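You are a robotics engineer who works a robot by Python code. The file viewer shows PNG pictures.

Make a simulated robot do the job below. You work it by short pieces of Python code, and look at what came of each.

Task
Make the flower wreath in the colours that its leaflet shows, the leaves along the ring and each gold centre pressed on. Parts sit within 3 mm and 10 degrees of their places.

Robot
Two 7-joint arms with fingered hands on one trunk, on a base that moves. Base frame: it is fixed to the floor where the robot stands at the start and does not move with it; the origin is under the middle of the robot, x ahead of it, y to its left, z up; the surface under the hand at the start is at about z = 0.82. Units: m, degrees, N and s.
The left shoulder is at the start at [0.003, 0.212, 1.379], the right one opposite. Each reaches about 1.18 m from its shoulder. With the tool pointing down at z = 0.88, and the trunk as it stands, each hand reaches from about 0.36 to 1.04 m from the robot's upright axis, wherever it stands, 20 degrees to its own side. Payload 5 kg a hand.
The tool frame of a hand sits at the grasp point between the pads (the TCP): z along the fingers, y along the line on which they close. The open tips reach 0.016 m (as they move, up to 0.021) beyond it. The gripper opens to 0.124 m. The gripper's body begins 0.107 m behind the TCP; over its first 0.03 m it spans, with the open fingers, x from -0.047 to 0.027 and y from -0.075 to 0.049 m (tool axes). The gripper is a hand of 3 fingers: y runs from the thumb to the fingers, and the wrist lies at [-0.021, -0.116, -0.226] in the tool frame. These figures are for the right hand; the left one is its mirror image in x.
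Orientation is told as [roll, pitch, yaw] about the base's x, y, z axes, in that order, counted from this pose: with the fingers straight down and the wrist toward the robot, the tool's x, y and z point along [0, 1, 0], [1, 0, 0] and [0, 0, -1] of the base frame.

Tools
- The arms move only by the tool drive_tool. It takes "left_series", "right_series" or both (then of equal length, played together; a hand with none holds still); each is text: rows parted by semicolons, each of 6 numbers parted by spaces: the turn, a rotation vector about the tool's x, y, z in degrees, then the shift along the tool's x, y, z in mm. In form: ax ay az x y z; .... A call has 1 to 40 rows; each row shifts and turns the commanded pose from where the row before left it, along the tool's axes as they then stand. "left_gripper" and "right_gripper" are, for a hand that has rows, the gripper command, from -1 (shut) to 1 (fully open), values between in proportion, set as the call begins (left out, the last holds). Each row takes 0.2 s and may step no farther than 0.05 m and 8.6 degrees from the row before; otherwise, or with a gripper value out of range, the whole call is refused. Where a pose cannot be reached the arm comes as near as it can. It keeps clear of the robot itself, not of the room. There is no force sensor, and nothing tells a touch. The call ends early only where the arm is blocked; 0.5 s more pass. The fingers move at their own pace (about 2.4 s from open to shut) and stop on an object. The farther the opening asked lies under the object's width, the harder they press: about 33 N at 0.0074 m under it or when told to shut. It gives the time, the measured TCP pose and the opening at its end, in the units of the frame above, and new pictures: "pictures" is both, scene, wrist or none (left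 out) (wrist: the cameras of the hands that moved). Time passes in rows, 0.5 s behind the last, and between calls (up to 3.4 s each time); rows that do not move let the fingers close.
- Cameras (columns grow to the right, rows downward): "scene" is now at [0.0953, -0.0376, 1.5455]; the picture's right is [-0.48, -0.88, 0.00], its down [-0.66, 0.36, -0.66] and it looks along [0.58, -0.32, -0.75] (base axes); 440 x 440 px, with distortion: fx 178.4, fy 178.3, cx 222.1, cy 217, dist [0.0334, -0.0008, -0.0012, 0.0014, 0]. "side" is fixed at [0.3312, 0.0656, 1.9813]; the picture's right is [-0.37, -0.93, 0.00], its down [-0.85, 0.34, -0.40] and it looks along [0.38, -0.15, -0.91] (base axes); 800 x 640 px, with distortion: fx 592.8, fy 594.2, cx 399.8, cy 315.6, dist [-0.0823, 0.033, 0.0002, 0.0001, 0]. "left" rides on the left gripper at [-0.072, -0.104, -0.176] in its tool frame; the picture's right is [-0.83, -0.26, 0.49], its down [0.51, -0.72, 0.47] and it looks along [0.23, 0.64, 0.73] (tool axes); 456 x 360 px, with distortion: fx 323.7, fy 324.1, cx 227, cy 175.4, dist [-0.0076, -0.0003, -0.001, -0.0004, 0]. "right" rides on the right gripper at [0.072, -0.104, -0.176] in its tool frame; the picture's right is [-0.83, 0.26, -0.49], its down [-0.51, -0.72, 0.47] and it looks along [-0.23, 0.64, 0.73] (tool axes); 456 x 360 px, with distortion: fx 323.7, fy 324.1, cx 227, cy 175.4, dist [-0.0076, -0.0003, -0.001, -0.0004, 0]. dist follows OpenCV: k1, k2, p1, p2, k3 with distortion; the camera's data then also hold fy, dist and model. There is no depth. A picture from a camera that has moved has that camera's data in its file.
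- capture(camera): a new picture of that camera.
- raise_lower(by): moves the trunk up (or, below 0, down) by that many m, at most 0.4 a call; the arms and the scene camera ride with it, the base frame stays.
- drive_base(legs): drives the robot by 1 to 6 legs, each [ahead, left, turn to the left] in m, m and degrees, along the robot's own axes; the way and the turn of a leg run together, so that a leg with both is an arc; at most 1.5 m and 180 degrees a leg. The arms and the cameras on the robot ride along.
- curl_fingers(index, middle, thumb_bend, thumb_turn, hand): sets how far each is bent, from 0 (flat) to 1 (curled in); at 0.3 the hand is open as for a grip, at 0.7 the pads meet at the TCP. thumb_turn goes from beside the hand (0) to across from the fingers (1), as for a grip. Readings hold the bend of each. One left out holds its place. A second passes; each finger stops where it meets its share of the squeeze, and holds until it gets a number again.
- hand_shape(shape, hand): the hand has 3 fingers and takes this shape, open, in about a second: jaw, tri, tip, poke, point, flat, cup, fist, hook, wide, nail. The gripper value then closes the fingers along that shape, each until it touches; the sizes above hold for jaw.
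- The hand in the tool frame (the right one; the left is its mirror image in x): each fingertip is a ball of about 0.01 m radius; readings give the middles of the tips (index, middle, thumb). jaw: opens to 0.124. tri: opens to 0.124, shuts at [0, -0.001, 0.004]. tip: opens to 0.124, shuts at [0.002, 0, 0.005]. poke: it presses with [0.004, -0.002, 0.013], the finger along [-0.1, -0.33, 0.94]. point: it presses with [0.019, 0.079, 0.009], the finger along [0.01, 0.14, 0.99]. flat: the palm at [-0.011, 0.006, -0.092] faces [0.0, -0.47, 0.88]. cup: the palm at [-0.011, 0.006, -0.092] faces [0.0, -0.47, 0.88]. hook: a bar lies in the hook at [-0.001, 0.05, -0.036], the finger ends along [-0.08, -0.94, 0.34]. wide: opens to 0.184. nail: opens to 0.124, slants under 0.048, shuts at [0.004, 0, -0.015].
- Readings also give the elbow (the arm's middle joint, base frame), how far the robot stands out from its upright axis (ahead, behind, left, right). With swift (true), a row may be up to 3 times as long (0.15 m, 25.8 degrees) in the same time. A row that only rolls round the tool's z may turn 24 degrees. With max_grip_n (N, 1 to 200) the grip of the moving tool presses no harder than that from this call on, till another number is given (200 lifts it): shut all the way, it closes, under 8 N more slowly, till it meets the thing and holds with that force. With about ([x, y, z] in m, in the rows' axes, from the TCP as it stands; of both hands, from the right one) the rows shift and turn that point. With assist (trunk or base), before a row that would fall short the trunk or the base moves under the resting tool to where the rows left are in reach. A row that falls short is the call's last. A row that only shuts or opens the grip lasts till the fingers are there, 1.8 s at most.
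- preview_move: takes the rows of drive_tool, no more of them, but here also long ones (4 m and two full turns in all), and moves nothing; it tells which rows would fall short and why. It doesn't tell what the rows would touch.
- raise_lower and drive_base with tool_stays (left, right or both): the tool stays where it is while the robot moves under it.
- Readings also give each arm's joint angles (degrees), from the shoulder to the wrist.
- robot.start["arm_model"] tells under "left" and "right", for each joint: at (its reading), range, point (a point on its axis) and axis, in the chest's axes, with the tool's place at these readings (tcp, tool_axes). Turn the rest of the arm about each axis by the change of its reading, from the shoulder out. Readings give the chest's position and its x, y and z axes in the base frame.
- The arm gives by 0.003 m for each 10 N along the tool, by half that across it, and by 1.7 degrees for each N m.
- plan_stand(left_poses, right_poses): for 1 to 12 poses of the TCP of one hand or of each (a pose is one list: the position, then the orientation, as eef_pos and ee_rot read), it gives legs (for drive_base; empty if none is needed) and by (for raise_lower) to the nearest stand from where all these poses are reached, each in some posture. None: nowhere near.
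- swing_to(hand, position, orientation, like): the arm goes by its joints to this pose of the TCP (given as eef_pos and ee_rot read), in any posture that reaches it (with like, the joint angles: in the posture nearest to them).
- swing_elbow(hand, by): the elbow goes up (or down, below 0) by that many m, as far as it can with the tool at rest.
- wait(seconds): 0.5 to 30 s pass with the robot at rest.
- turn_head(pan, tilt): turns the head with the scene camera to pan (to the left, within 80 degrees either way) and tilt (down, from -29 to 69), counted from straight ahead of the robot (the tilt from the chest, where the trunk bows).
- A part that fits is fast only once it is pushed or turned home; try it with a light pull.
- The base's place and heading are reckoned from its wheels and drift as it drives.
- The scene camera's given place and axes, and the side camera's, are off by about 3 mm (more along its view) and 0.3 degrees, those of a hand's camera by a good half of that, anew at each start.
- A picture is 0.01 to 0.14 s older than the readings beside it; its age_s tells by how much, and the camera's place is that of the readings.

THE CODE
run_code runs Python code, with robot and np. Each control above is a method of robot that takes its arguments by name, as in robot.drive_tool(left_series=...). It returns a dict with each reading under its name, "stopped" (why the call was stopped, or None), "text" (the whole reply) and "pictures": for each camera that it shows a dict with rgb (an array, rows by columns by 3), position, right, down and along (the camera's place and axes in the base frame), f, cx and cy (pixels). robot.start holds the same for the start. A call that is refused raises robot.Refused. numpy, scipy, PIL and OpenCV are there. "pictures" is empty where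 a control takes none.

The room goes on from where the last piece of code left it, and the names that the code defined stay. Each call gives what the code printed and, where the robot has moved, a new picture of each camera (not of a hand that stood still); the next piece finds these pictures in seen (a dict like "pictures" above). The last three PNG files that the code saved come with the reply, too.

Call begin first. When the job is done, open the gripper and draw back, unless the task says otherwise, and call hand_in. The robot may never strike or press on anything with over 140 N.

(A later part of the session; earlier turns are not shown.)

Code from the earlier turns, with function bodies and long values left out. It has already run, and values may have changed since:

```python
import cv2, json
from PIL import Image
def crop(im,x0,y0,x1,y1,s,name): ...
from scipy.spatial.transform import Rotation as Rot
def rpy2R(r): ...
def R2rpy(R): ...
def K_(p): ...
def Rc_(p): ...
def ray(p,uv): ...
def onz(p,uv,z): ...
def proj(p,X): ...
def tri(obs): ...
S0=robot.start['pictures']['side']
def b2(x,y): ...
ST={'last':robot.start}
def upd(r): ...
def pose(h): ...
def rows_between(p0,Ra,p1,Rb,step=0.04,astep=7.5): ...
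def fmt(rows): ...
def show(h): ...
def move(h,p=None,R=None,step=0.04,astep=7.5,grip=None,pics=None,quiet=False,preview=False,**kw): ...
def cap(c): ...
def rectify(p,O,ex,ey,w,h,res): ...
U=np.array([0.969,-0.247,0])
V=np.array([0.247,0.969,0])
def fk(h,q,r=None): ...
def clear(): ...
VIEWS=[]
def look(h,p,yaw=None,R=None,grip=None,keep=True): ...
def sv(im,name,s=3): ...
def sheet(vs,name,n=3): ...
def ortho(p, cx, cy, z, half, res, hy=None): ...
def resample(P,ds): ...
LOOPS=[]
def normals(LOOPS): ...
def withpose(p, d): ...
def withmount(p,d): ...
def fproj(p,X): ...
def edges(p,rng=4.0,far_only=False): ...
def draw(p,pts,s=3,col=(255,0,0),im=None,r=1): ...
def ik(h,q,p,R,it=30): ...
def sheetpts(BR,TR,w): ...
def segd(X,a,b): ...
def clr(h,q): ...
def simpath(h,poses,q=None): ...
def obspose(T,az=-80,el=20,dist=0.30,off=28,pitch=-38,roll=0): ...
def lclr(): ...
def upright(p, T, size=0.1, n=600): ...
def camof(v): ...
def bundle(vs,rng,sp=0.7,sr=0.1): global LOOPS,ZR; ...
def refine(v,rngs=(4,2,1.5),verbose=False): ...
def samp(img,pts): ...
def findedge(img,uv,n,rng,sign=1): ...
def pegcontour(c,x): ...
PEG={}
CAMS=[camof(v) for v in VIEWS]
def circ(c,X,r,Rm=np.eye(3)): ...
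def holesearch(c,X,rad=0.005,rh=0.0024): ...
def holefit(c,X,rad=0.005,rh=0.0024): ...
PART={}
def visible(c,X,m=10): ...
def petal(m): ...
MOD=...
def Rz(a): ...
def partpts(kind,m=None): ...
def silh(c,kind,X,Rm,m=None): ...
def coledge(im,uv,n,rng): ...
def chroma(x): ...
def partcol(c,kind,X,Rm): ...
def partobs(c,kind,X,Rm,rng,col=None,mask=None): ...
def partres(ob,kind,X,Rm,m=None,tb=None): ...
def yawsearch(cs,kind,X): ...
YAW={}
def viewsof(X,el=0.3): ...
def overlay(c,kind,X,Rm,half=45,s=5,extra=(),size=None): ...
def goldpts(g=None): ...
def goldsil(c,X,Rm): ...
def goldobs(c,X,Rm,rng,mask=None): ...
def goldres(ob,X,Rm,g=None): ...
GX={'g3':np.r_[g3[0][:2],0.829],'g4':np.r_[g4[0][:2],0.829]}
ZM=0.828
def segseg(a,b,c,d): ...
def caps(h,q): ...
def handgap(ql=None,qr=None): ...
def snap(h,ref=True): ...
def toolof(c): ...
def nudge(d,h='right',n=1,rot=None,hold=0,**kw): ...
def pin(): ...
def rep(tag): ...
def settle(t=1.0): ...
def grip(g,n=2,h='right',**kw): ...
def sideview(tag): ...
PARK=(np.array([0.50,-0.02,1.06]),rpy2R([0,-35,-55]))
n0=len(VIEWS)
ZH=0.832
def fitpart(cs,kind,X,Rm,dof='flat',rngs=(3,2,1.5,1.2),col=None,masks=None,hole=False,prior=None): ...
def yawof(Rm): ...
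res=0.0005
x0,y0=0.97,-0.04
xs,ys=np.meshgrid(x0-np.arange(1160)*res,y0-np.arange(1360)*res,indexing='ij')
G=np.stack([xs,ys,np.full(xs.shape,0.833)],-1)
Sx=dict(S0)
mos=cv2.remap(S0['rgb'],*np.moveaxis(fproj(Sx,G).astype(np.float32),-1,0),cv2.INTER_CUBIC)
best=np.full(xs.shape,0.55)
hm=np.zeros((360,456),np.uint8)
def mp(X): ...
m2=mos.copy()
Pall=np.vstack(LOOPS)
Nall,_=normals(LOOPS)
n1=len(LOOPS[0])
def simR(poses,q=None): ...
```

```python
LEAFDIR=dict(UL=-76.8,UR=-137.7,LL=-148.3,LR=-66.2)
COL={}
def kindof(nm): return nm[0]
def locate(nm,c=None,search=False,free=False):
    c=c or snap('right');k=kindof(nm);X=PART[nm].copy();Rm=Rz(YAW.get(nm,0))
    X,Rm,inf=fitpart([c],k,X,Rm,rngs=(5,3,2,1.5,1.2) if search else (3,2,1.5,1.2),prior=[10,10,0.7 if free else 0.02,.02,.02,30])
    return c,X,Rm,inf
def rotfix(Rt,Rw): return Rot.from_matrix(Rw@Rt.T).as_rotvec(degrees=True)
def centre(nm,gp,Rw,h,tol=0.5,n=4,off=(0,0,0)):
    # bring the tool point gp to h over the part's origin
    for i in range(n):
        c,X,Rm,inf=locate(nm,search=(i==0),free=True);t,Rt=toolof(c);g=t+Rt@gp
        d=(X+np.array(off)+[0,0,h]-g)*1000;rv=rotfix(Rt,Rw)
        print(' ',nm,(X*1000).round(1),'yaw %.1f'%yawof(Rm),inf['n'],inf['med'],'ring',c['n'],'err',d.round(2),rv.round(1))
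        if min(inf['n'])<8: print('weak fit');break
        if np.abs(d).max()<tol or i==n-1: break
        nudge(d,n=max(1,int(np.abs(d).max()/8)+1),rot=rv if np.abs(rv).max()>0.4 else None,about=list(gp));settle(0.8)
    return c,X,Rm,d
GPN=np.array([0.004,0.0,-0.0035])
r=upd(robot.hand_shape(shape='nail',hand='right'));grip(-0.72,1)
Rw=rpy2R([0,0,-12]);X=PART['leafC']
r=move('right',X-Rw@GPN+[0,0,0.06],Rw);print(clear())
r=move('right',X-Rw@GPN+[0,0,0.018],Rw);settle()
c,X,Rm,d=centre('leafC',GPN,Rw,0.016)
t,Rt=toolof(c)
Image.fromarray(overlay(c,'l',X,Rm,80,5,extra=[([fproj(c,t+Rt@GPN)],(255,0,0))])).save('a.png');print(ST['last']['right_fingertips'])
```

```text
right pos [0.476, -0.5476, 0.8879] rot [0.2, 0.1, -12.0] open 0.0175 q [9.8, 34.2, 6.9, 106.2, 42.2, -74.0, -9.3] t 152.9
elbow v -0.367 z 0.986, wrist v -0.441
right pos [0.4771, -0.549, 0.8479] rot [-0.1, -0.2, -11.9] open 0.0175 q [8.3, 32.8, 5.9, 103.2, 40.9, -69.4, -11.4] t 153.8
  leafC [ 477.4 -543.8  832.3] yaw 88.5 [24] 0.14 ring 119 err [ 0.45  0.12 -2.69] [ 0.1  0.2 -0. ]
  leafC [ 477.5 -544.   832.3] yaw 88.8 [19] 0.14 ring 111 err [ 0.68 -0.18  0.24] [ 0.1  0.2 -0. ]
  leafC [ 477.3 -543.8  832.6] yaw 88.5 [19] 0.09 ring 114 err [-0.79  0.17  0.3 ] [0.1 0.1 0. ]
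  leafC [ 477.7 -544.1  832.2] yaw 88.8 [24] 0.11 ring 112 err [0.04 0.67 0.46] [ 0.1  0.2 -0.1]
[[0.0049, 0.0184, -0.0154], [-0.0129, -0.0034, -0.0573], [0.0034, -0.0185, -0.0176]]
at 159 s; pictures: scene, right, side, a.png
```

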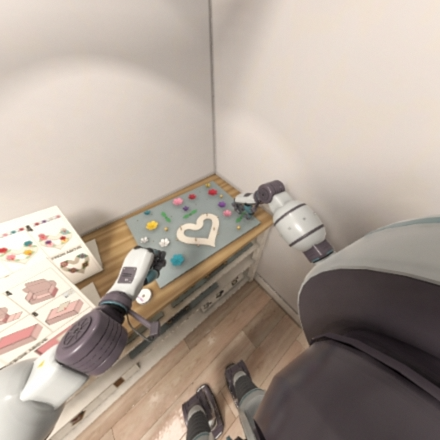

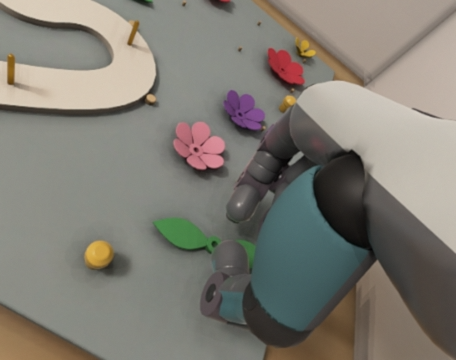

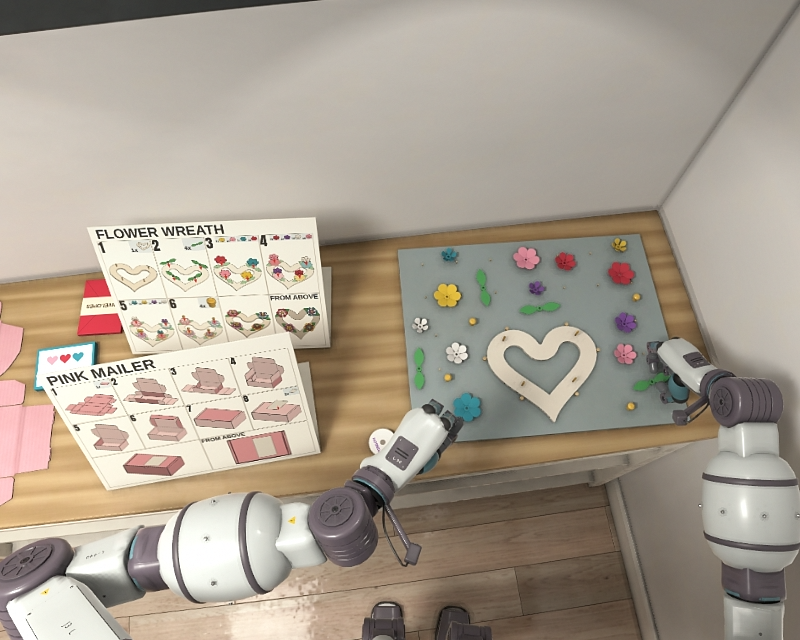

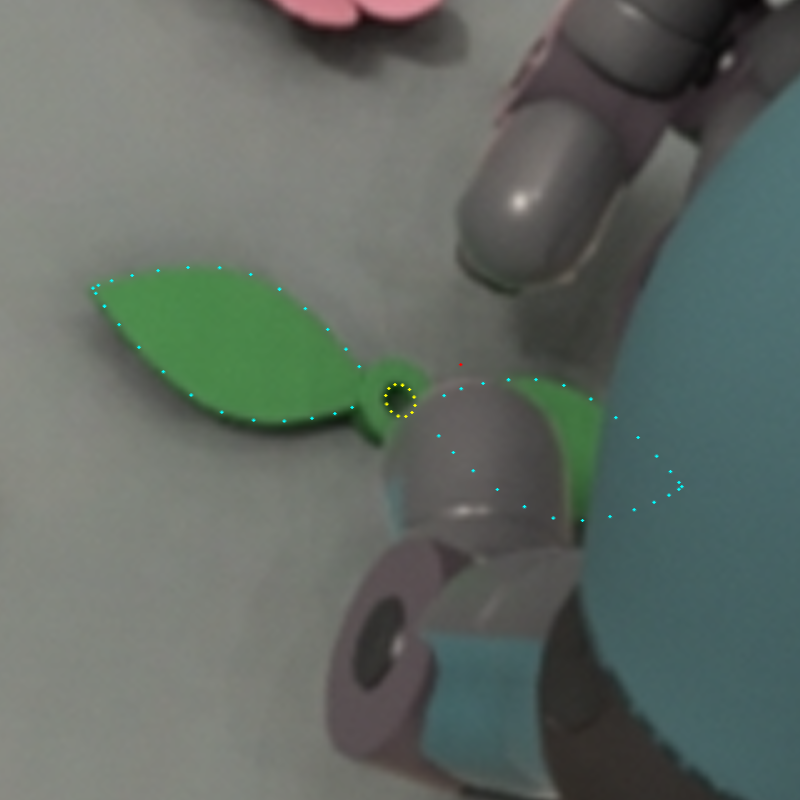

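```python
def st():
    r=ST['last'];f=np.array(r['right_fingertips'])*1000;print('  pos',r['right_eef_pos'],r['right_ee_rot'],'open %.1f'%(r['right_opening']*1000),'idx',f[0],'thb',f[2])
nudge([0,0.3,-16],n=3);settle(0.6);st()
c0,X0,Rm0,inf=locate('leafC',free=True);t,Rt=toolof(c0);print(t,(X0-t)@Rt*1000)
nudge([0,0,-5.5],n=2);settle(0.6);st()
c1,X1,Rm1,inf=locate('leafC',free=True);t,Rt=toolof(c1);print(t,(X1-t)@Rt*1000)
grip(-1,1,max_grip_n=5);settle(0.8);st()
c2=snap('right')
nudge([0,0,24],n=4);settle(0.8);st()
c3=snap('right')
Image.fromarray(np.hstack([cv2.resize(c['rgb'][170:310,150:290],None,fx=3,fy=3,interpolation=cv2.INTER_CUBIC) for c in (c1,c2,c3)])).save('a.png')
```

```text
pos [0.4777, -0.5477, 0.8288] [-0.1, -0.2, -11.9] open 17.5 idx [  4.9  18.4 -15.4] thb [  3.4 -18.5 -17.6]
[ 0.4772 -0.5478  0.8286] [ 3.9855 -0.1868 -3.7097]
  pos [0.476, -0.5482, 0.8237] [-0.1, -0.2, -11.9] open 17.1 idx [  4.9  17.9 -13.4] thb [  3.4 -18.5 -17.6]
[ 0.4765 -0.5482  0.8249] [ 4.3763 -0.0377 -7.5003]
  pos [0.4762, -0.5482, 0.8238] [-0.1, -0.2, -11.9] open 4.6 idx [  5.8  10.6 -15.2] thb [  3.2 -14.8 -16.2]
  pos [0.4769, -0.5488, 0.8466] [-0.1, -0.2, -11.9] open 4.0 idx [  6.4  11.1 -13.5] thb [  2.7 -13.4 -15.5]
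at 166 s; pictures: scene, right, side, a.png
```

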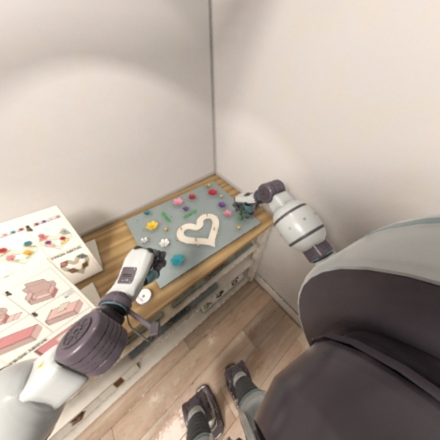

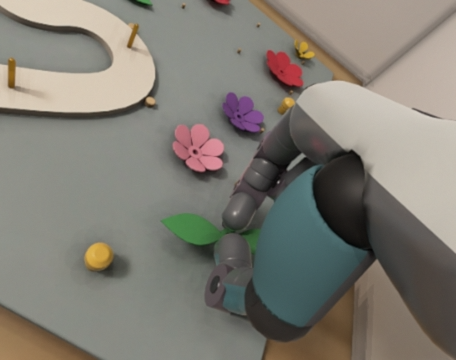

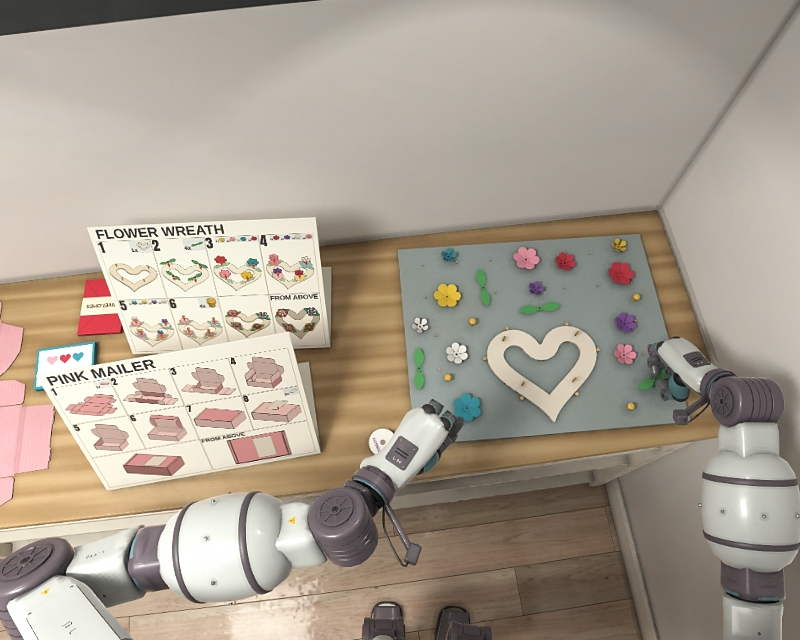

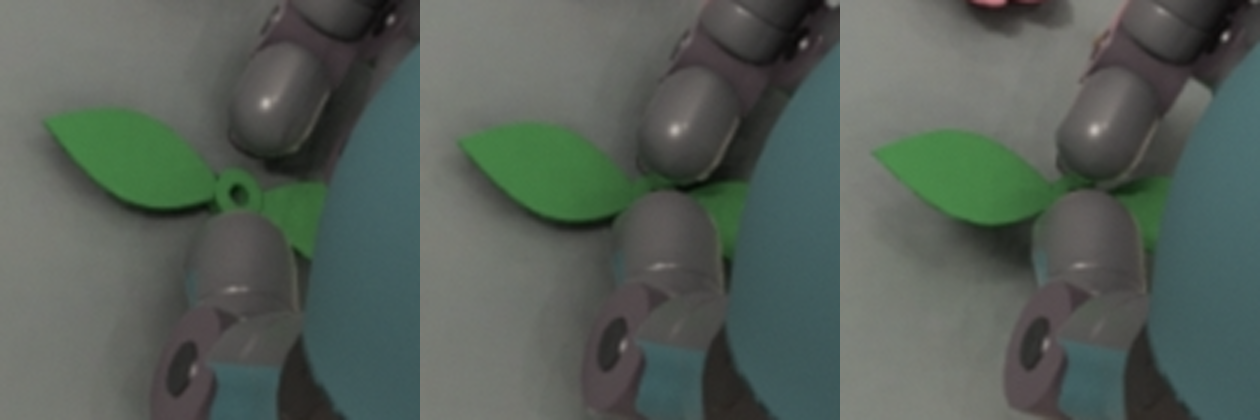

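```python
ZT=0.8575
def pegtip(k): return np.r_[PEG[k][:2],ZT]
OBS={}
for k,(az,el,dist,off,pit) in dict(LR=(-62,24,0.29,22,-33),LL=(-58,24,0.28,24,-33),UR=(-60,24,0.31,22,-33),UL=(-46,24,0.29,24,-33)).items():
    OBS[k]=obspose(pegtip(k),az=az,el=el,dist=dist,off=off,pitch=pit);print(k,end=' ');simpath('left',[OBS[k]])
def observe(k):
    p,R=OBS[k];p0,_=pose('left')
    if np.linalg.norm(p-p0)>0.01:
        if p0[2]<0.93: move('left',p0+[0,0,0.025],quiet=True)
        move('left',p+[0,0,0.025],R,quiet=True);move('left',p,R,quiet=True)
    print('  left',ST['last']['left_eef_pos'],'leaflet',lclr()['leaflet'],'gap',handgap())
HELD={}
def held_init(nm,X,Rm,c):
    t,Rt=toolof(c);HELD.update(nm=nm,kind=kindof(nm),p=(X-t)@Rt,R=Rt.T@Rm)
def held_pose(c):
    t,Rt=toolof(c);return t+Rt@HELD['p'],Rt@HELD['R']
def tilt(Rm): return np.degrees([np.arctan2(Rm[0,2],Rm[2,2]),np.arctan2(Rm[1,2],Rm[2,2])])
def measure(both=True,rngs=(2,1.5,1.2),prior=(3,3,3,8,8,10),update=True,tag=''):
    cr=snap('right');cs=[cr]+([snap('left')] if both else [])
    X,Rm=held_pose(cr)
    X,Rm,inf=fitpart(cs,HELD['kind'],X,Rm,rngs=rngs,prior=prior)
    t,Rt=toolof(cr);p=(X-t)@Rt
    print(' ',tag,'X',(X*1000).round(2),'yaw %.1f'%yawof(Rm),'tilt',tilt(Rm).round(1),'inhand',(p*1000).round(2),inf['n'],inf['med'],'sd',inf['sd'],'ring',[c['n'] for c in cs])
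    if update: HELD['p']=p;HELD['R']=Rt.T@Rm
    return cs,X,Rm
def pegdots(c,k): return (pegcontour(c,PEG[k])[0],(255,0,0))
def pic(cs,X,Rm,k=None,name='a.png',half=60,s=5,kind=None):
    kind=kind or HELD['kind'];ims=[]
    for c in cs:
        ex=[pegdots(c,k)] if k else []
        if kind=='g': ex.append((goldsil(c,X,Rm)[::2,3:5],(0,255,255)))
        ims.append(overlay(c,kind,X,Rm,half,s,extra=ex))
    Image.fromarray(np.hstack(ims)).save(name)
held_init('leafC',X1,Rm1,c1);HELD['p']=np.array([0.0045,-0.0012,-0.0068])
cs,X,Rm=measure(False,rngs=(6,4,3,2,1.5),prior=(1.5,1.5,1,4,4,15))
def hover(k,h,yaw=None,dyaw=0,level=False):
    # bring the held part's origin h over the peg tip
    p0,R=pose('right');Rm=R@HELD['R']
    if yaw is not None: R=rpy2R([0,0,yaw])
    R=Rz(dyaw)@R
    return move('right',pegtip(k)+[0,0,h]-R@HELD['p'],R)
nudge([0,0,45],n=3)
dy=((LEAFDIR['LR']-yawof(Rm))+90)%180-90;print(dy)
hover('LR',0.035,dyaw=dy);print(clear())
observe('LR');hover('LR',0.014);settle()
cs,X,Rm=measure(True,rngs=(4,3,2,1.5,1.2));pic(cs,X,Rm,'LR',half=70)
```

```text
LR [ 0.5809 -0.2621  0.8845] [ 34.  28. -68. 113. -21. -49.  62.] min 0.085 {'leaflet': np.float64(0.085), 'elbow': array([0.494, 0.37 , 0.996]), 'ev': np.float64(0.481), 'eu': np.float64(0.387), 'wrist': array([ 0.469, -0.072,  1.011])}
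LL [ 0.6111 -0.1606  0.8804] [ 28.  38. -64. 120. -25. -49.  68.] min 0.086 {'leaflet': np.float64(0.086), 'elbow': array([0.479, 0.46 , 1.017]), 'ev': np.float64(0.564), 'eu': np.float64(0.351), 'wrist': array([0.48 , 0.017, 1.007])}
UR [ 0.6549 -0.2977  0.8926] [ 40.  25. -67. 104. -16. -46.  62.] min 0.045 {'leaflet': np.float64(0.045), 'elbow': array([0.524, 0.332, 1.012]), 'ev': np.float64(0.451), 'eu': np.float64(0.426), 'wrist': array([ 0.536, -0.111,  1.019])}
UL [ 0.6791 -0.1546  0.8845] [ 29.  35. -61. 115. -26. -57.  71.] min 0.064 {'leaflet': np.float64(0.064), 'elbow': array([0.482, 0.434, 1.008]), 'ev': np.float64(0.539), 'eu': np.float64(0.36), 'wrist': array([ 0.514, -0.008,  1.011])}
   X [ 476.34 -543.5   854.75] yaw 94.5 tilt [1.  4.4] inhand [ 4.43 -1.29 -7.35] [24] 0.13 sd [0.36 0.35 0.73 0.99 1.29 0.47] ring [118]
19.289140890394208
right pos [0.5392, -0.3952, 0.885] rot [-0.1, 0.0, 7.2] open 0.004 q [14.0, 30.0, -6.4, 111.3, 42.7, -76.4, -14.9] t 168.3
elbow v -0.332 z 0.971, wrist v -0.312
  left [0.5817, -0.26, 0.8855] leaflet 0.085 gap 0.065
right pos [0.5418, -0.3943, 0.8633] rot [0.0, -0.1, 7.2] open 0.004 q [12.9, 29.5, -6.9, 110.0, 42.1, -74.2, -15.8] t 171.4
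   X [ 538.89 -388.51  870.8 ] yaw 111.7 tilt [0.7 4.7] inhand [ 4.81 -1.52 -7.  ] [21, 18] 0.11 sd [0.12 0.12 0.12 0.27 0.56 0.17] ring [257, 400]
at 172 s; pictures: scene, right, left, side, a.png
```

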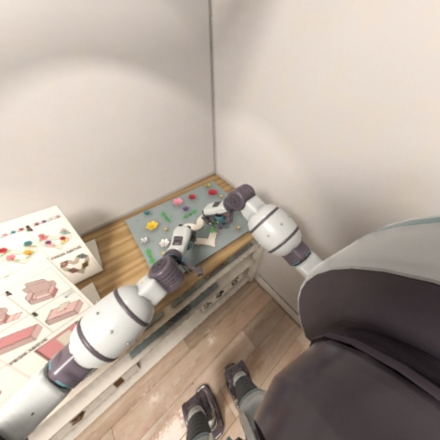

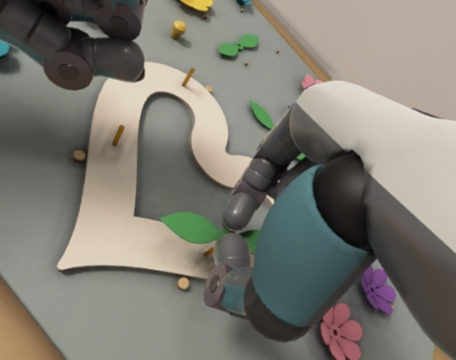

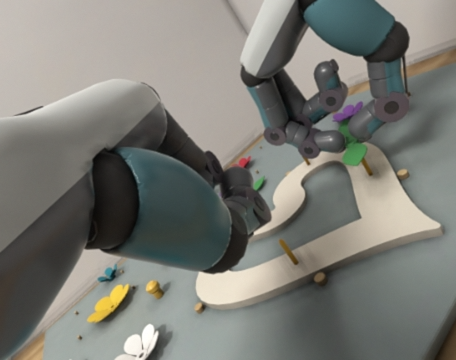

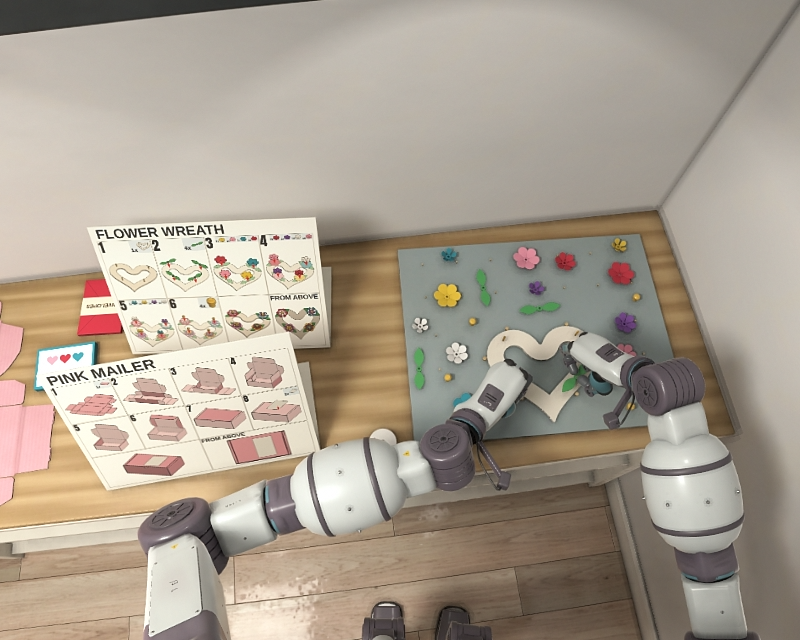

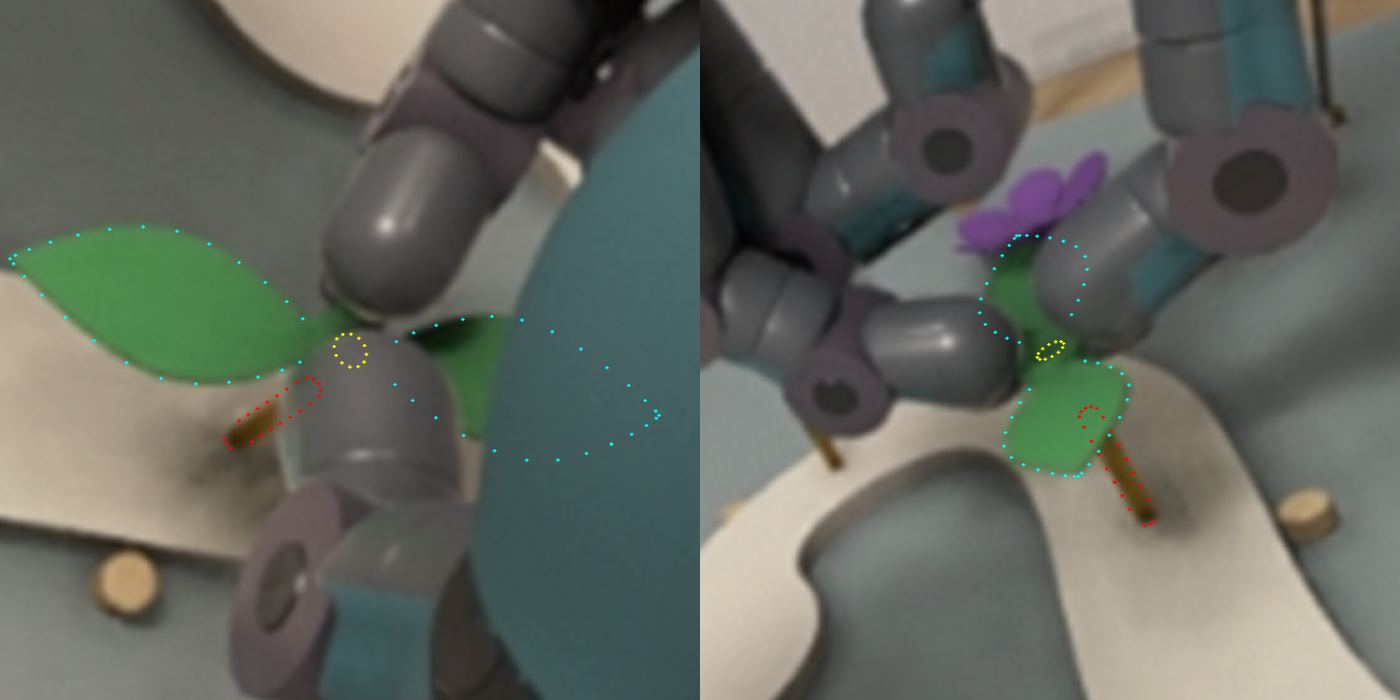

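```python
def bottom(X,Rm): return X if HELD['kind']=='g' else X-Rm[:,2]*0.004
def align(k,h,yaw=None,tol=0.22,n=10,both=True,ztol=0.7,level=True):
    # part's bottom centre h over the peg tip
    per=360/MOD[HELD['kind']]['n'] if HELD['kind'] in MOD else 360
    for i in range(n):
        cs,X,Rm=measure(both,tag='al');B=bottom(X,Rm)
        d=(pegtip(k)+[0,0,h]-B)*1000;rv=np.degrees(np.cross(Rm[:,2],[0,0,1.]))*level
        if yaw is not None: rv[2]=(yaw-yawof(Rm)+per/2)%per-per/2
        big=np.linalg.norm(rv[:2])>1.5 or abs(rv[2])>1.2
        print('     err',d.round(2),'rot',rv.round(1))
        if not big and np.hypot(*d[:2])<tol and abs(d[2])<ztol: return True,cs,X,Rm
        if i==n-1: break
        t,Rt=toolof(cs[0]);g=np.where(np.abs(d)>1.5,1.0,0.75)
        nudge(d*g,n=max(1,int(max(np.abs(d).max()/6,np.abs(rv).max()/3))+1),rot=rv if big else None,about=list((B-t)@Rt));settle(1.0)
    return False,cs,X,Rm
ok,cs,X,Rm=align('LR',0.006,yaw=LEAFDIR['LR'],tol=0.5)
ok,cs,X,Rm=align('LR',0.0015,yaw=LEAFDIR['LR']);print(ok)
pic(cs,X,Rm,'LR',half=70)
```

```text
al X [ 538.89 -388.27  870.87] yaw 112.1 tilt [1.  4.6] inhand [ 5.05 -1.5  -7.08] [20, 22] 0.15 sd [0.12 0.14 0.12 0.28 0.59 0.14] ring [262, 409]
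     err [ 0.55 -1.66 -3.38] rot [ 4.6 -1.   1.7]
  al X [ 540.15 -389.46  867.38] yaw 114.1 tilt [-1.1  0.1] inhand [ 5.   -1.33 -6.66] [24, 19] 0.12 sd [0.1  0.09 0.1  0.33 0.68 0.16] ring [254, 402]
     err [-0.85 -0.78  0.12] rot [ 0.1  1.1 -0.3]
  al X [ 539.62 -390.16  867.16] yaw 114.3 tilt [-0.9  0.3] inhand [ 4.83 -1.06 -6.32] [23, 22] 0.15 sd [0.1  0.1  0.1  0.28 0.58 0.14] ring [260, 397]
     err [-0.32 -0.06  0.33] rot [ 0.3  0.9 -0.5]
  al X [ 539.51 -390.01  867.23] yaw 114.2 tilt [-0.7  0.4] inhand [ 5.   -1.15 -6.39] [21, 22] 0.14 sd [0.11 0.11 0.1  0.31 0.66 0.13] ring [253, 412]
     err [-0.19 -0.21 -4.23] rot [ 0.4  0.7 -0.4]
  al X [ 539.48 -389.97  863.21] yaw 114.3 tilt [-0.7  0. ] inhand [ 5.04 -1.13 -6.3 ] [19, 16] 0.1 sd [0.12 0.11 0.12 0.35 0.73 0.15] ring [252, 402]
     err [-0.16 -0.27 -0.21] rot [ 0.   0.7 -0.5]
  al X [ 539.72 -390.52  862.68] yaw 114.1 tilt [-1.6 -0.1] inhand [ 4.99 -1.12 -6.27] [23, 17] 0.1 sd [0.11 0.09 0.11 0.33 0.68 0.15] ring [257, 372]
     err [-0.47  0.27  0.32] rot [-0.1  1.6 -0.3]
  al X [ 539.32 -390.53  862.77] yaw 114.3 tilt [0.4 0.2] inhand [ 4.98 -1.15 -6.5 ] [24, 20] 0.11 sd [0.09 0.09 0.1  0.3  0.63 0.15] ring [246, 374]
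     err [0.07 0.3  0.23] rot [ 0.2 -0.4 -0.5]
  al X [ 539.4  -390.62  862.64] yaw 114.2 tilt [0.2 0.1] inhand [ 4.88 -1.1  -6.41] [22, 18] 0.1 sd [0.1  0.09 0.1  0.3  0.67 0.13] ring [248, 387]
     err [-0.02  0.38  0.36] rot [ 0.1 -0.2 -0.4]
  al X [ 539.41 -390.57  863.61] yaw 114.3 tilt [ 0.1 -0.1] inhand [ 4.93 -1.03 -6.24] [23, 20] 0.11 sd [0.1  0.09 0.1  0.28 0.58 0.14] ring [253, 390]
     err [-0.04  0.32 -0.61] rot [-0.1 -0.1 -0.5]
  al X [ 539.25 -390.54  862.72] yaw 114.2 tilt [0.2 0.1] inhand [ 4.98 -1.21 -6.55] [23, 21] 0.15 sd [0.1  0.09 0.1  0.3  0.65 0.14] ring [246, 367]
     err [0.14 0.3  0.28] rot [ 0.1 -0.2 -0.4]
  al X [ 539.25 -390.55  862.77] yaw 114.3 tilt [0.9 0.4] inhand [ 4.99 -1.2  -6.59] [22, 21] 0.1 sd [0.09 0.09 0.1  0.33 0.7  0.14] ring [250, 395]
     err [0.19 0.34 0.23] rot [ 0.4 -0.9 -0.5]
  al X [ 539.12 -390.45  862.75] yaw 114.2 tilt [0.8 0.2] inhand [ 5.11 -1.32 -6.58] [20, 19] 0.12 sd [0.1  0.1  0.1  0.33 0.7  0.14] ring [248, 388]
     err [0.3  0.22 0.25] rot [ 0.2 -0.8 -0.4]
  al X [ 540.05 -389.96  862.72] yaw 114.2 tilt [0.4 0.1] inhand [ 5.   -1.21 -6.44] [22, 20] 0.11 sd [0.1  0.1  0.1  0.28 0.6  0.15] ring [251, 370]
     err [-0.66 -0.28  0.28] rot [ 0.1 -0.4 -0.4]
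False
at 189 s; pictures: scene, right, side, a.png
```

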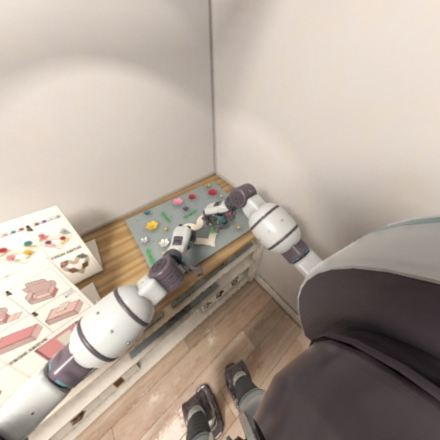

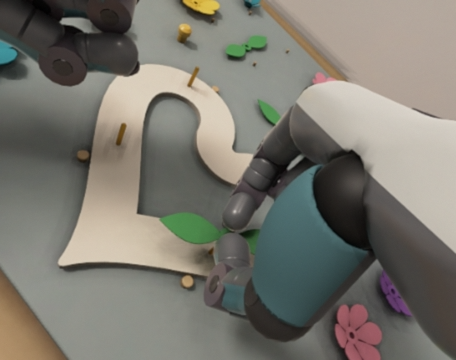

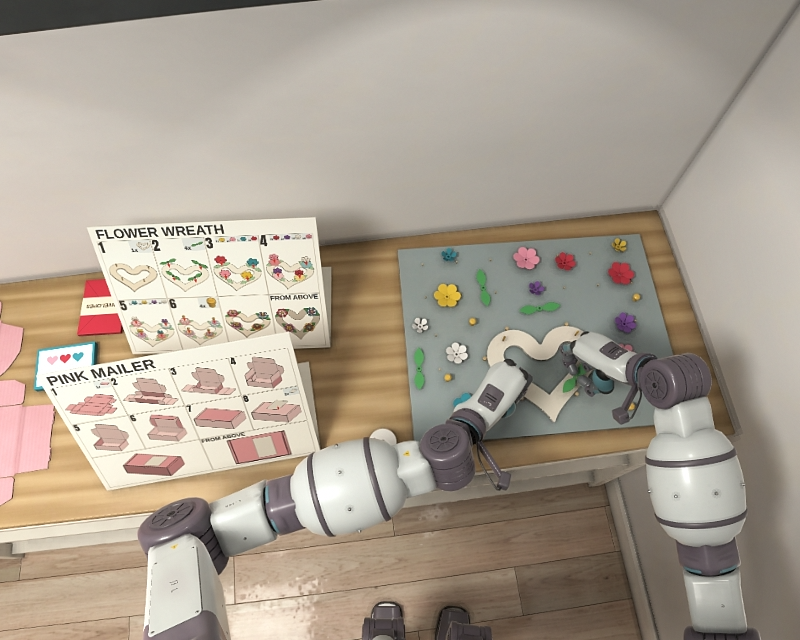

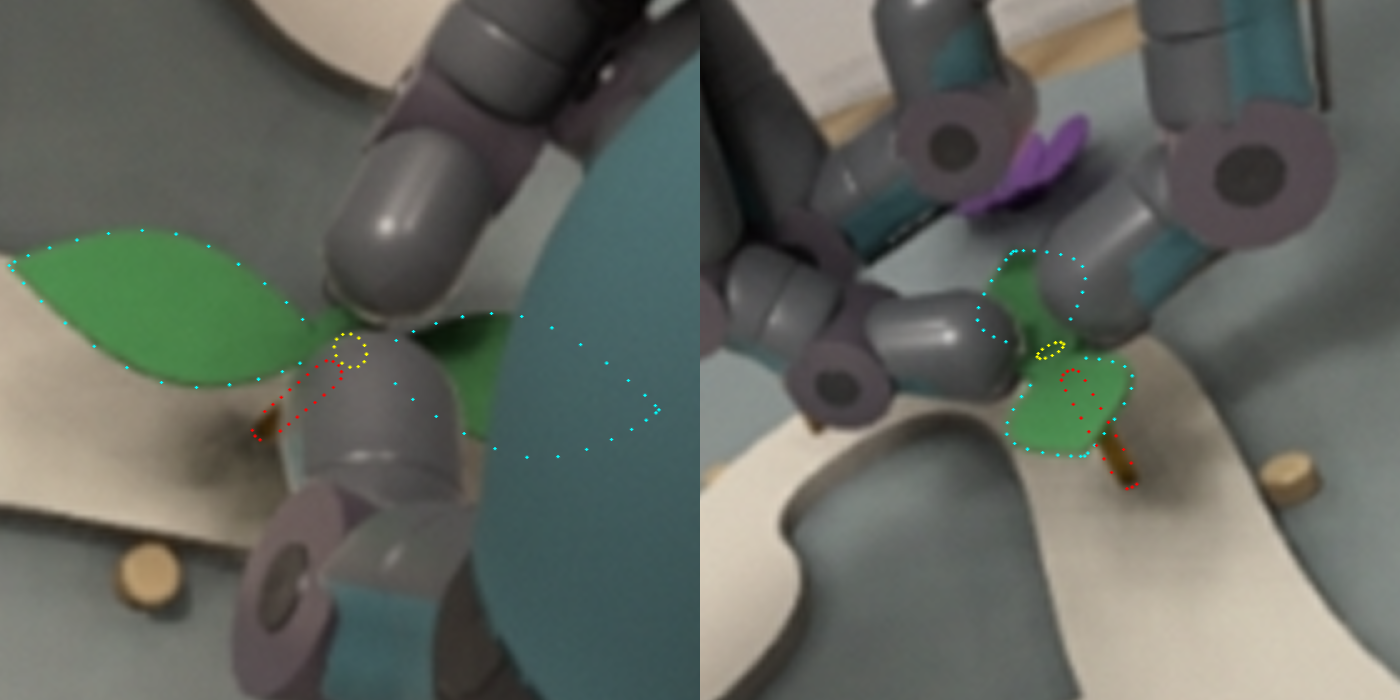

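```python
def rowsw(ds,rot=None,**kw):
    _,R=pose('right');rows=[]
    for i,d in enumerate(ds):
        rv=R.T@np.array(rot,float) if (rot is not None and i==0) else np.zeros(3)
        rows.append(list(rv)+list(R.T@np.array(d,float)));R=R@Rot.from_rotvec(np.radians(rv)).as_matrix()
    return upd(robot.drive_tool(right_series=fmt(rows),**kw))
def align(k,h,yaw=None,tol=0.3,n=10,both=True,ztol=0.8,level=True,lift=4):
    per=360/MOD[HELD['kind']]['n'] if HELD['kind'] in MOD else 360
    for i in range(n):
        cs,X,Rm=measure(both,tag='al');B=bottom(X,Rm)
        d=(pegtip(k)+[0,0,h]-B)*1000;rv=np.degrees(np.cross(Rm[:,2],[0,0,1.]))*level
        if yaw is not None: rv[2]=(yaw-yawof(Rm)+per/2)%per-per/2
        big=np.linalg.norm(rv[:2])>2 or abs(rv[2])>1.5
        print('     err',d.round(2),'rot',rv.round(1))
        if not big and np.hypot(*d[:2])<tol and abs(d[2])<ztol: return True,cs,X,Rm
        if i==n-1: break
        t,Rt=toolof(cs[0]);g=np.where(np.abs(d)>1.0,1.0,0.8);d=d*g
        if np.linalg.norm(rv)>8: rv*=8/np.linalg.norm(rv)
        dn=-lift+min(d[2],0)
        rowsw([[d[0],d[1],lift+max(d[2],0)],[0,0,0],[0,0,0]]+[[0,0,dn/3]]*3,rot=rv if big else None,about=list((B-t)@Rt));settle(1.0)
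    return False,cs,X,Rm
ok,cs,X,Rm=align('LR',0.0012,yaw=LEAFDIR['LR']);print(ok)
def descend(k,steps,both=True,lim=0.9):
    p0=HELD['p'].copy();R0_=HELD['R'].copy();out=None
    for s in steps:
        nudge([0,0,-s],n=max(1,int(s/1.5)));settle(0.8)
        out=measure(both,tag='dn');cs,X,Rm=out
        dp=(HELD['p']-p0)*1000;da=np.degrees(np.linalg.norm(Rot.from_matrix(HELD['R']@R0_.T).as_rotvec()))
        print('     off',((bottom(X,Rm)-pegtip(k))*1000).round(2),'in-hand shift',dp.round(2),'turn %.1f'%da,'open',ST['last']['right_opening'])
        if abs(dp[2])>lim or da>6: print('     contact?');return False,*out
    return True,*out
if ok:
    ok,cs,X,Rm=descend('LR',[2,1.5,1.5,1.5])
pic(cs,X,Rm,'LR',half=70)
```

```text
al X [ 540.04 -389.94  862.67] yaw 114.2 tilt [0.6 0.3] inhand [ 5.02 -1.22 -6.39] [21, 19] 0.12 sd [0.11 0.1  0.1  0.3  0.62 0.16] ring [247, 389]
     err [-0.63 -0.29  0.03] rot [ 0.3 -0.6 -0.4]
  al X [ 538.27 -388.36  863.46] yaw 117.7 tilt [4.  1.8] inhand [ 6.01 -2.24 -6.73] [4, 12] 0.1 sd [0.32 0.76 0.45 0.53 0.99 0.36] ring [254, 356]
     err [ 1.37 -1.77 -0.77] rot [ 1.7 -4.  -3.9]
  al X [ 540.76 -391.63  862.55] yaw 112.3 tilt [-2.3 -0.8] inhand [ 4.84 -1.43 -6.07] [24, 23] 0.17 sd [0.1  0.1  0.11 0.28 0.61 0.13] ring [262, 389]
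     err [-1.55  1.32  0.15] rot [-0.8  2.3  1.5]
  al X [ 538.8  -390.3   863.15] yaw 113.0 tilt [-1.1  0.6] inhand [ 4.91 -1.58 -6.25] [27, 21] 0.2 sd [0.11 0.11 0.11 0.28 0.58 0.14] ring [256, 395]
     err [ 0.5   0.09 -0.45] rot [0.6 1.1 0.8]
  al X [ 539.13 -390.51  862.19] yaw 112.1 tilt [-1.5  0.8] inhand [ 5.19 -1.38 -5.93] [23, 20] 0.12 sd [0.1  0.1  0.11 0.3  0.68 0.13] ring [259, 394]
     err [0.14 0.32 0.51] rot [0.8 1.5 1.7]
  al X [ 539.79 -389.36  863.33] yaw 113.6 tilt [1.2 0.6] inhand [ 5.38 -1.41 -5.88] [23, 21] 0.13 sd [0.1  0.09 0.1  0.32 0.7  0.14] ring [258, 391]
     err [-0.34 -0.84 -0.63] rot [ 0.6 -1.2  0.2]
  al X [ 539.05 -390.89  862.68] yaw 113.5 tilt [-0.1  0. ] inhand [ 5.27 -1.41 -5.8 ] [22, 20] 0.13 sd [0.1  0.09 0.11 0.32 0.69 0.16] ring [251, 400]
     err [0.31 0.64 0.02] rot [0.  0.1 0.3]
  al X [ 539.37 -389.96  862.33] yaw 113.5 tilt [0.1 0.2] inhand [ 5.4  -1.55 -6.02] [18, 21] 0.16 sd [0.11 0.11 0.1  0.34 0.74 0.17] ring [252, 383]
     err [ 0.   -0.27  0.37] rot [ 0.2 -0.1  0.3]
True
  dn X [ 539.48 -390.01  860.31] yaw 113.5 tilt [-0.2  0.1] inhand [ 5.37 -1.45 -6.06] [26, 20] 0.12 sd [0.09 0.09 0.1  0.31 0.69 0.14] ring [252, 367]
     off [ 0.12  0.23 -1.19] in-hand shift [-0.03  0.1  -0.04] turn 0.4 open 0.003
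  dn X [ 539.33 -389.72  858.91] yaw 113.7 tilt [0.3 0.5] inhand [ 5.47 -1.46 -6.15] [23, 18] 0.11 sd [0.1  0.09 0.1  0.32 0.73 0.13] ring [248, 361]
     off [-0.06  0.5  -2.59] in-hand shift [ 0.07  0.09 -0.13] turn 0.4 open 0.003
  dn X [ 539.95 -390.44  857.  ] yaw 113.9 tilt [1.3 0.7] inhand [ 5.43 -1.35 -6.05] [22, 24] 0.14 sd [0.1  0.09 0.1  0.35 0.76 0.15] ring [254, 359]
     off [ 0.49 -0.25 -4.5 ] in-hand shift [ 0.03  0.19 -0.03] turn 1.3 open 0.003
  dn X [ 539.88 -390.41  856.07] yaw 113.9 tilt [2.6 1.2] inhand [ 5.46 -1.43 -6.25] [22, 23] 0.12 sd [0.1  0.09 0.1  0.31 0.66 0.14] ring [256, 354]
     off [ 0.33 -0.25 -5.42] in-hand shift [ 0.06  0.12 -0.23] turn 2.7 open 0.003
at 212 s; pictures: scene, right, side, a.png
```

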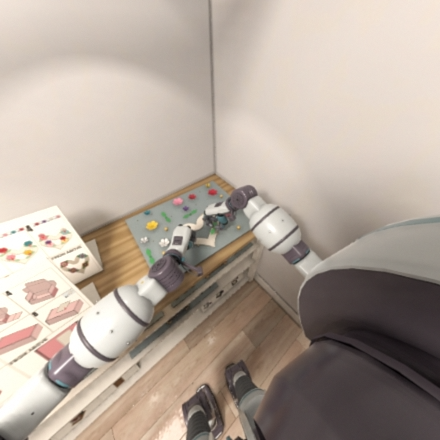

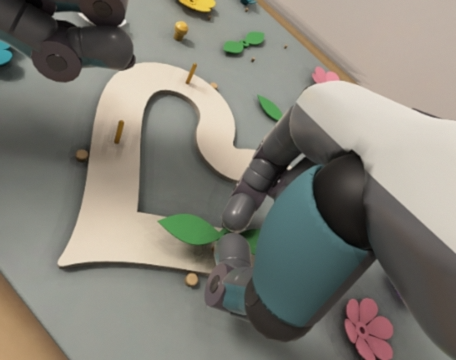

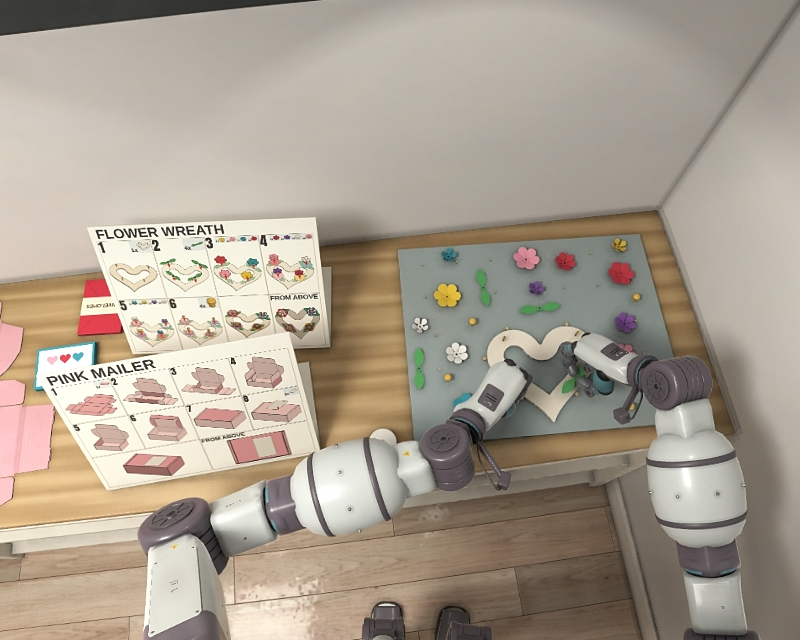

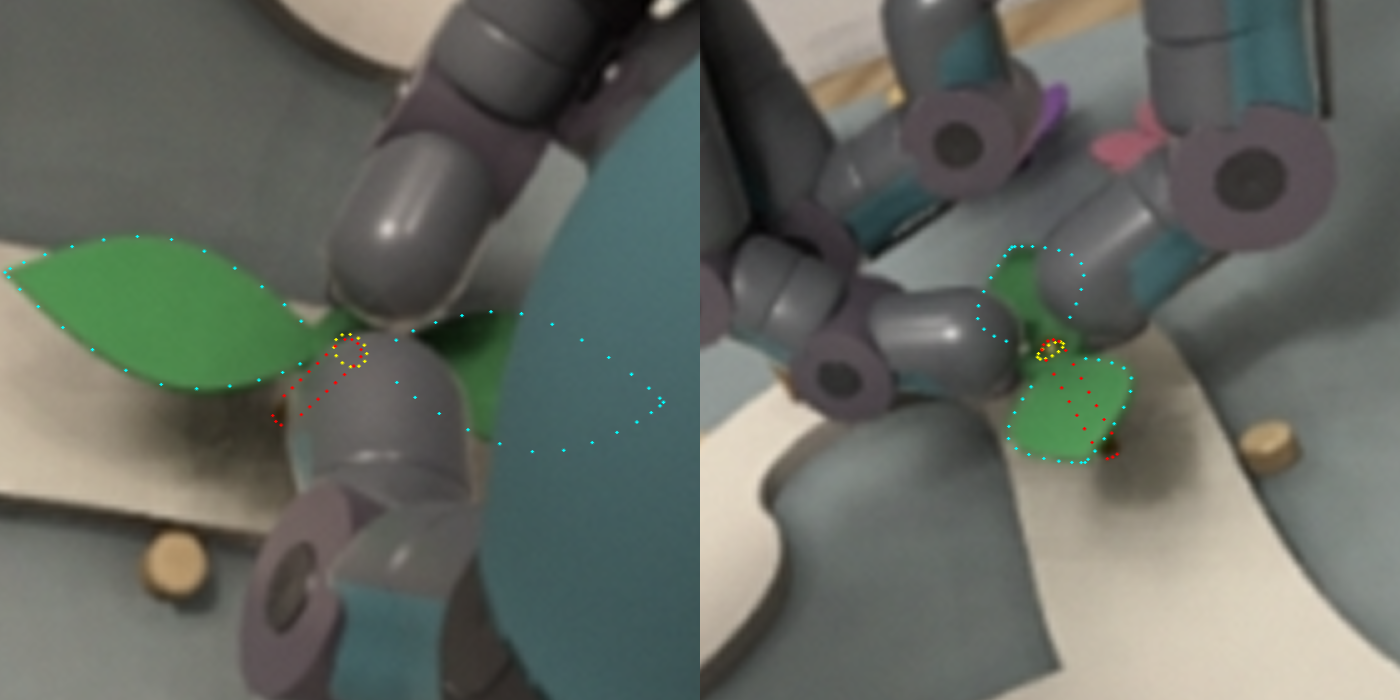

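```python
NOM={}
for nm in YAW:
    X=PART[nm];cs_=[c for c in CAMS if c['hand']=='right' and visible(c,X,20) and all(visible(c,X+d,2) for d in ([.02,0,0],[-.02,0,0],[0,.02,0],[0,-.02,0]))]
    if cs_: NOM[nm]=np.median([partcol(c,nm[0],X,Rz(YAW[nm])) for c in cs_],0)
for nm in ('leafA','leafC','leafD'): NOM[nm]=NOM['leafB']
print({k:v.round() for k,v in NOM.items()})
CUR={'nm':'leafC'}
def partcol(c,kind,X,Rm):
    top,_=partpts(kind);P=np.concatenate([top[:,j]*w+top[:,28-j]*(1-w) for j in range(5,11) for w in (0.3,0.5,0.7)])
    uv=fproj(c,P@Rm.T+X).astype(np.float32);px=cv2.remap(c['rgb'],uv[None,:,0],uv[None,:,1],cv2.INTER_LINEAR)[0].astype(float)
    nom=NOM.get(CUR['nm'])
    if nom is None: return np.median(px,0)
    d=np.linalg.norm(chroma(px)-chroma(nom),axis=1);ok=(d<0.09)&(px.sum(1)>0.55*nom.sum())
    return np.median(px[ok],0) if ok.sum()>4 else nom
_loc=locate
def locate(nm,*a,**k):
    CUR['nm']=nm;return _loc(nm,*a,**k)
nudge([-0.3,0.2,0])
ok,cs,X,Rm=descend('LR',[3,3,3,3],lim=1.2)
pic(cs,X,Rm,'LR',half=70)
```

```text
{'L_pink': array([200., 124., 134.]), 'L_yel': array([176., 139.,  43.]), 'M_wht': array([188., 176., 164.]), 'M_red': array([159.,  48.,  55.]), 'S_wht': array([170., 160., 150.]), 'S_pur': array([ 92.,  59., 102.]), 'leafA': array([ 76., 138.,  76.]), 'leafB': array([ 76., 138.,  76.]), 'S_teal': array([ 47.,  93., 100.]), 'S_yel': array([169., 138.,  49.]), 'L_red': array([165.,  50.,  57.]), 'M_pur': array([109.,  65., 120.]), 'leafD': array([ 76., 138.,  76.]), 'leafC': array([ 76., 138.,  76.])}
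  dn X [ 539.3  -390.    853.09] yaw 114.3 tilt [2.5 0.7] inhand [ 5.46 -1.46 -6.35] [21, 21] 0.13 sd [0.11 0.09 0.1  0.31 0.6  0.14] ring [262, 348]
     off [-0.25  0.2  -8.4 ] in-hand shift [-0.01 -0.03 -0.09] turn 0.7 open 0.003
  dn X [ 539.43 -390.23  850.19] yaw 114.4 tilt [2.2 0.5] inhand [ 5.45 -1.44 -6.36] [22, 23] 0.15 sd [0.11 0.1  0.1  0.31 0.61 0.14] ring [256, 351]
     off [ -0.09  -0.02 -11.31] in-hand shift [-0.02 -0.01 -0.11] turn 0.9 open 0.003
  dn X [ 539.4  -390.34  846.89] yaw 114.3 tilt [2.2 0.4] inhand [ 5.56 -1.63 -6.35] [22, 25] 0.14 sd [0.1  0.08 0.1  0.35 0.68 0.15] ring [256, 350]
     off [ -0.12  -0.12 -14.61] in-hand shift [ 0.09 -0.2  -0.1 ] turn 0.9 open 0.003
  dn X [ 539.59 -390.23  843.54] yaw 114.0 tilt [1.6 0.5] inhand [ 5.45 -1.48 -6.33] [20, 25] 0.09 sd [0.1  0.09 0.09 0.32 0.63 0.14] ring [268, 322]
     off [  0.11  -0.02 -17.95] in-hand shift [-0.01 -0.05 -0.08] turn 1.2 open 0.003
at 218 s; pictures: scene, right, side, a.png
```

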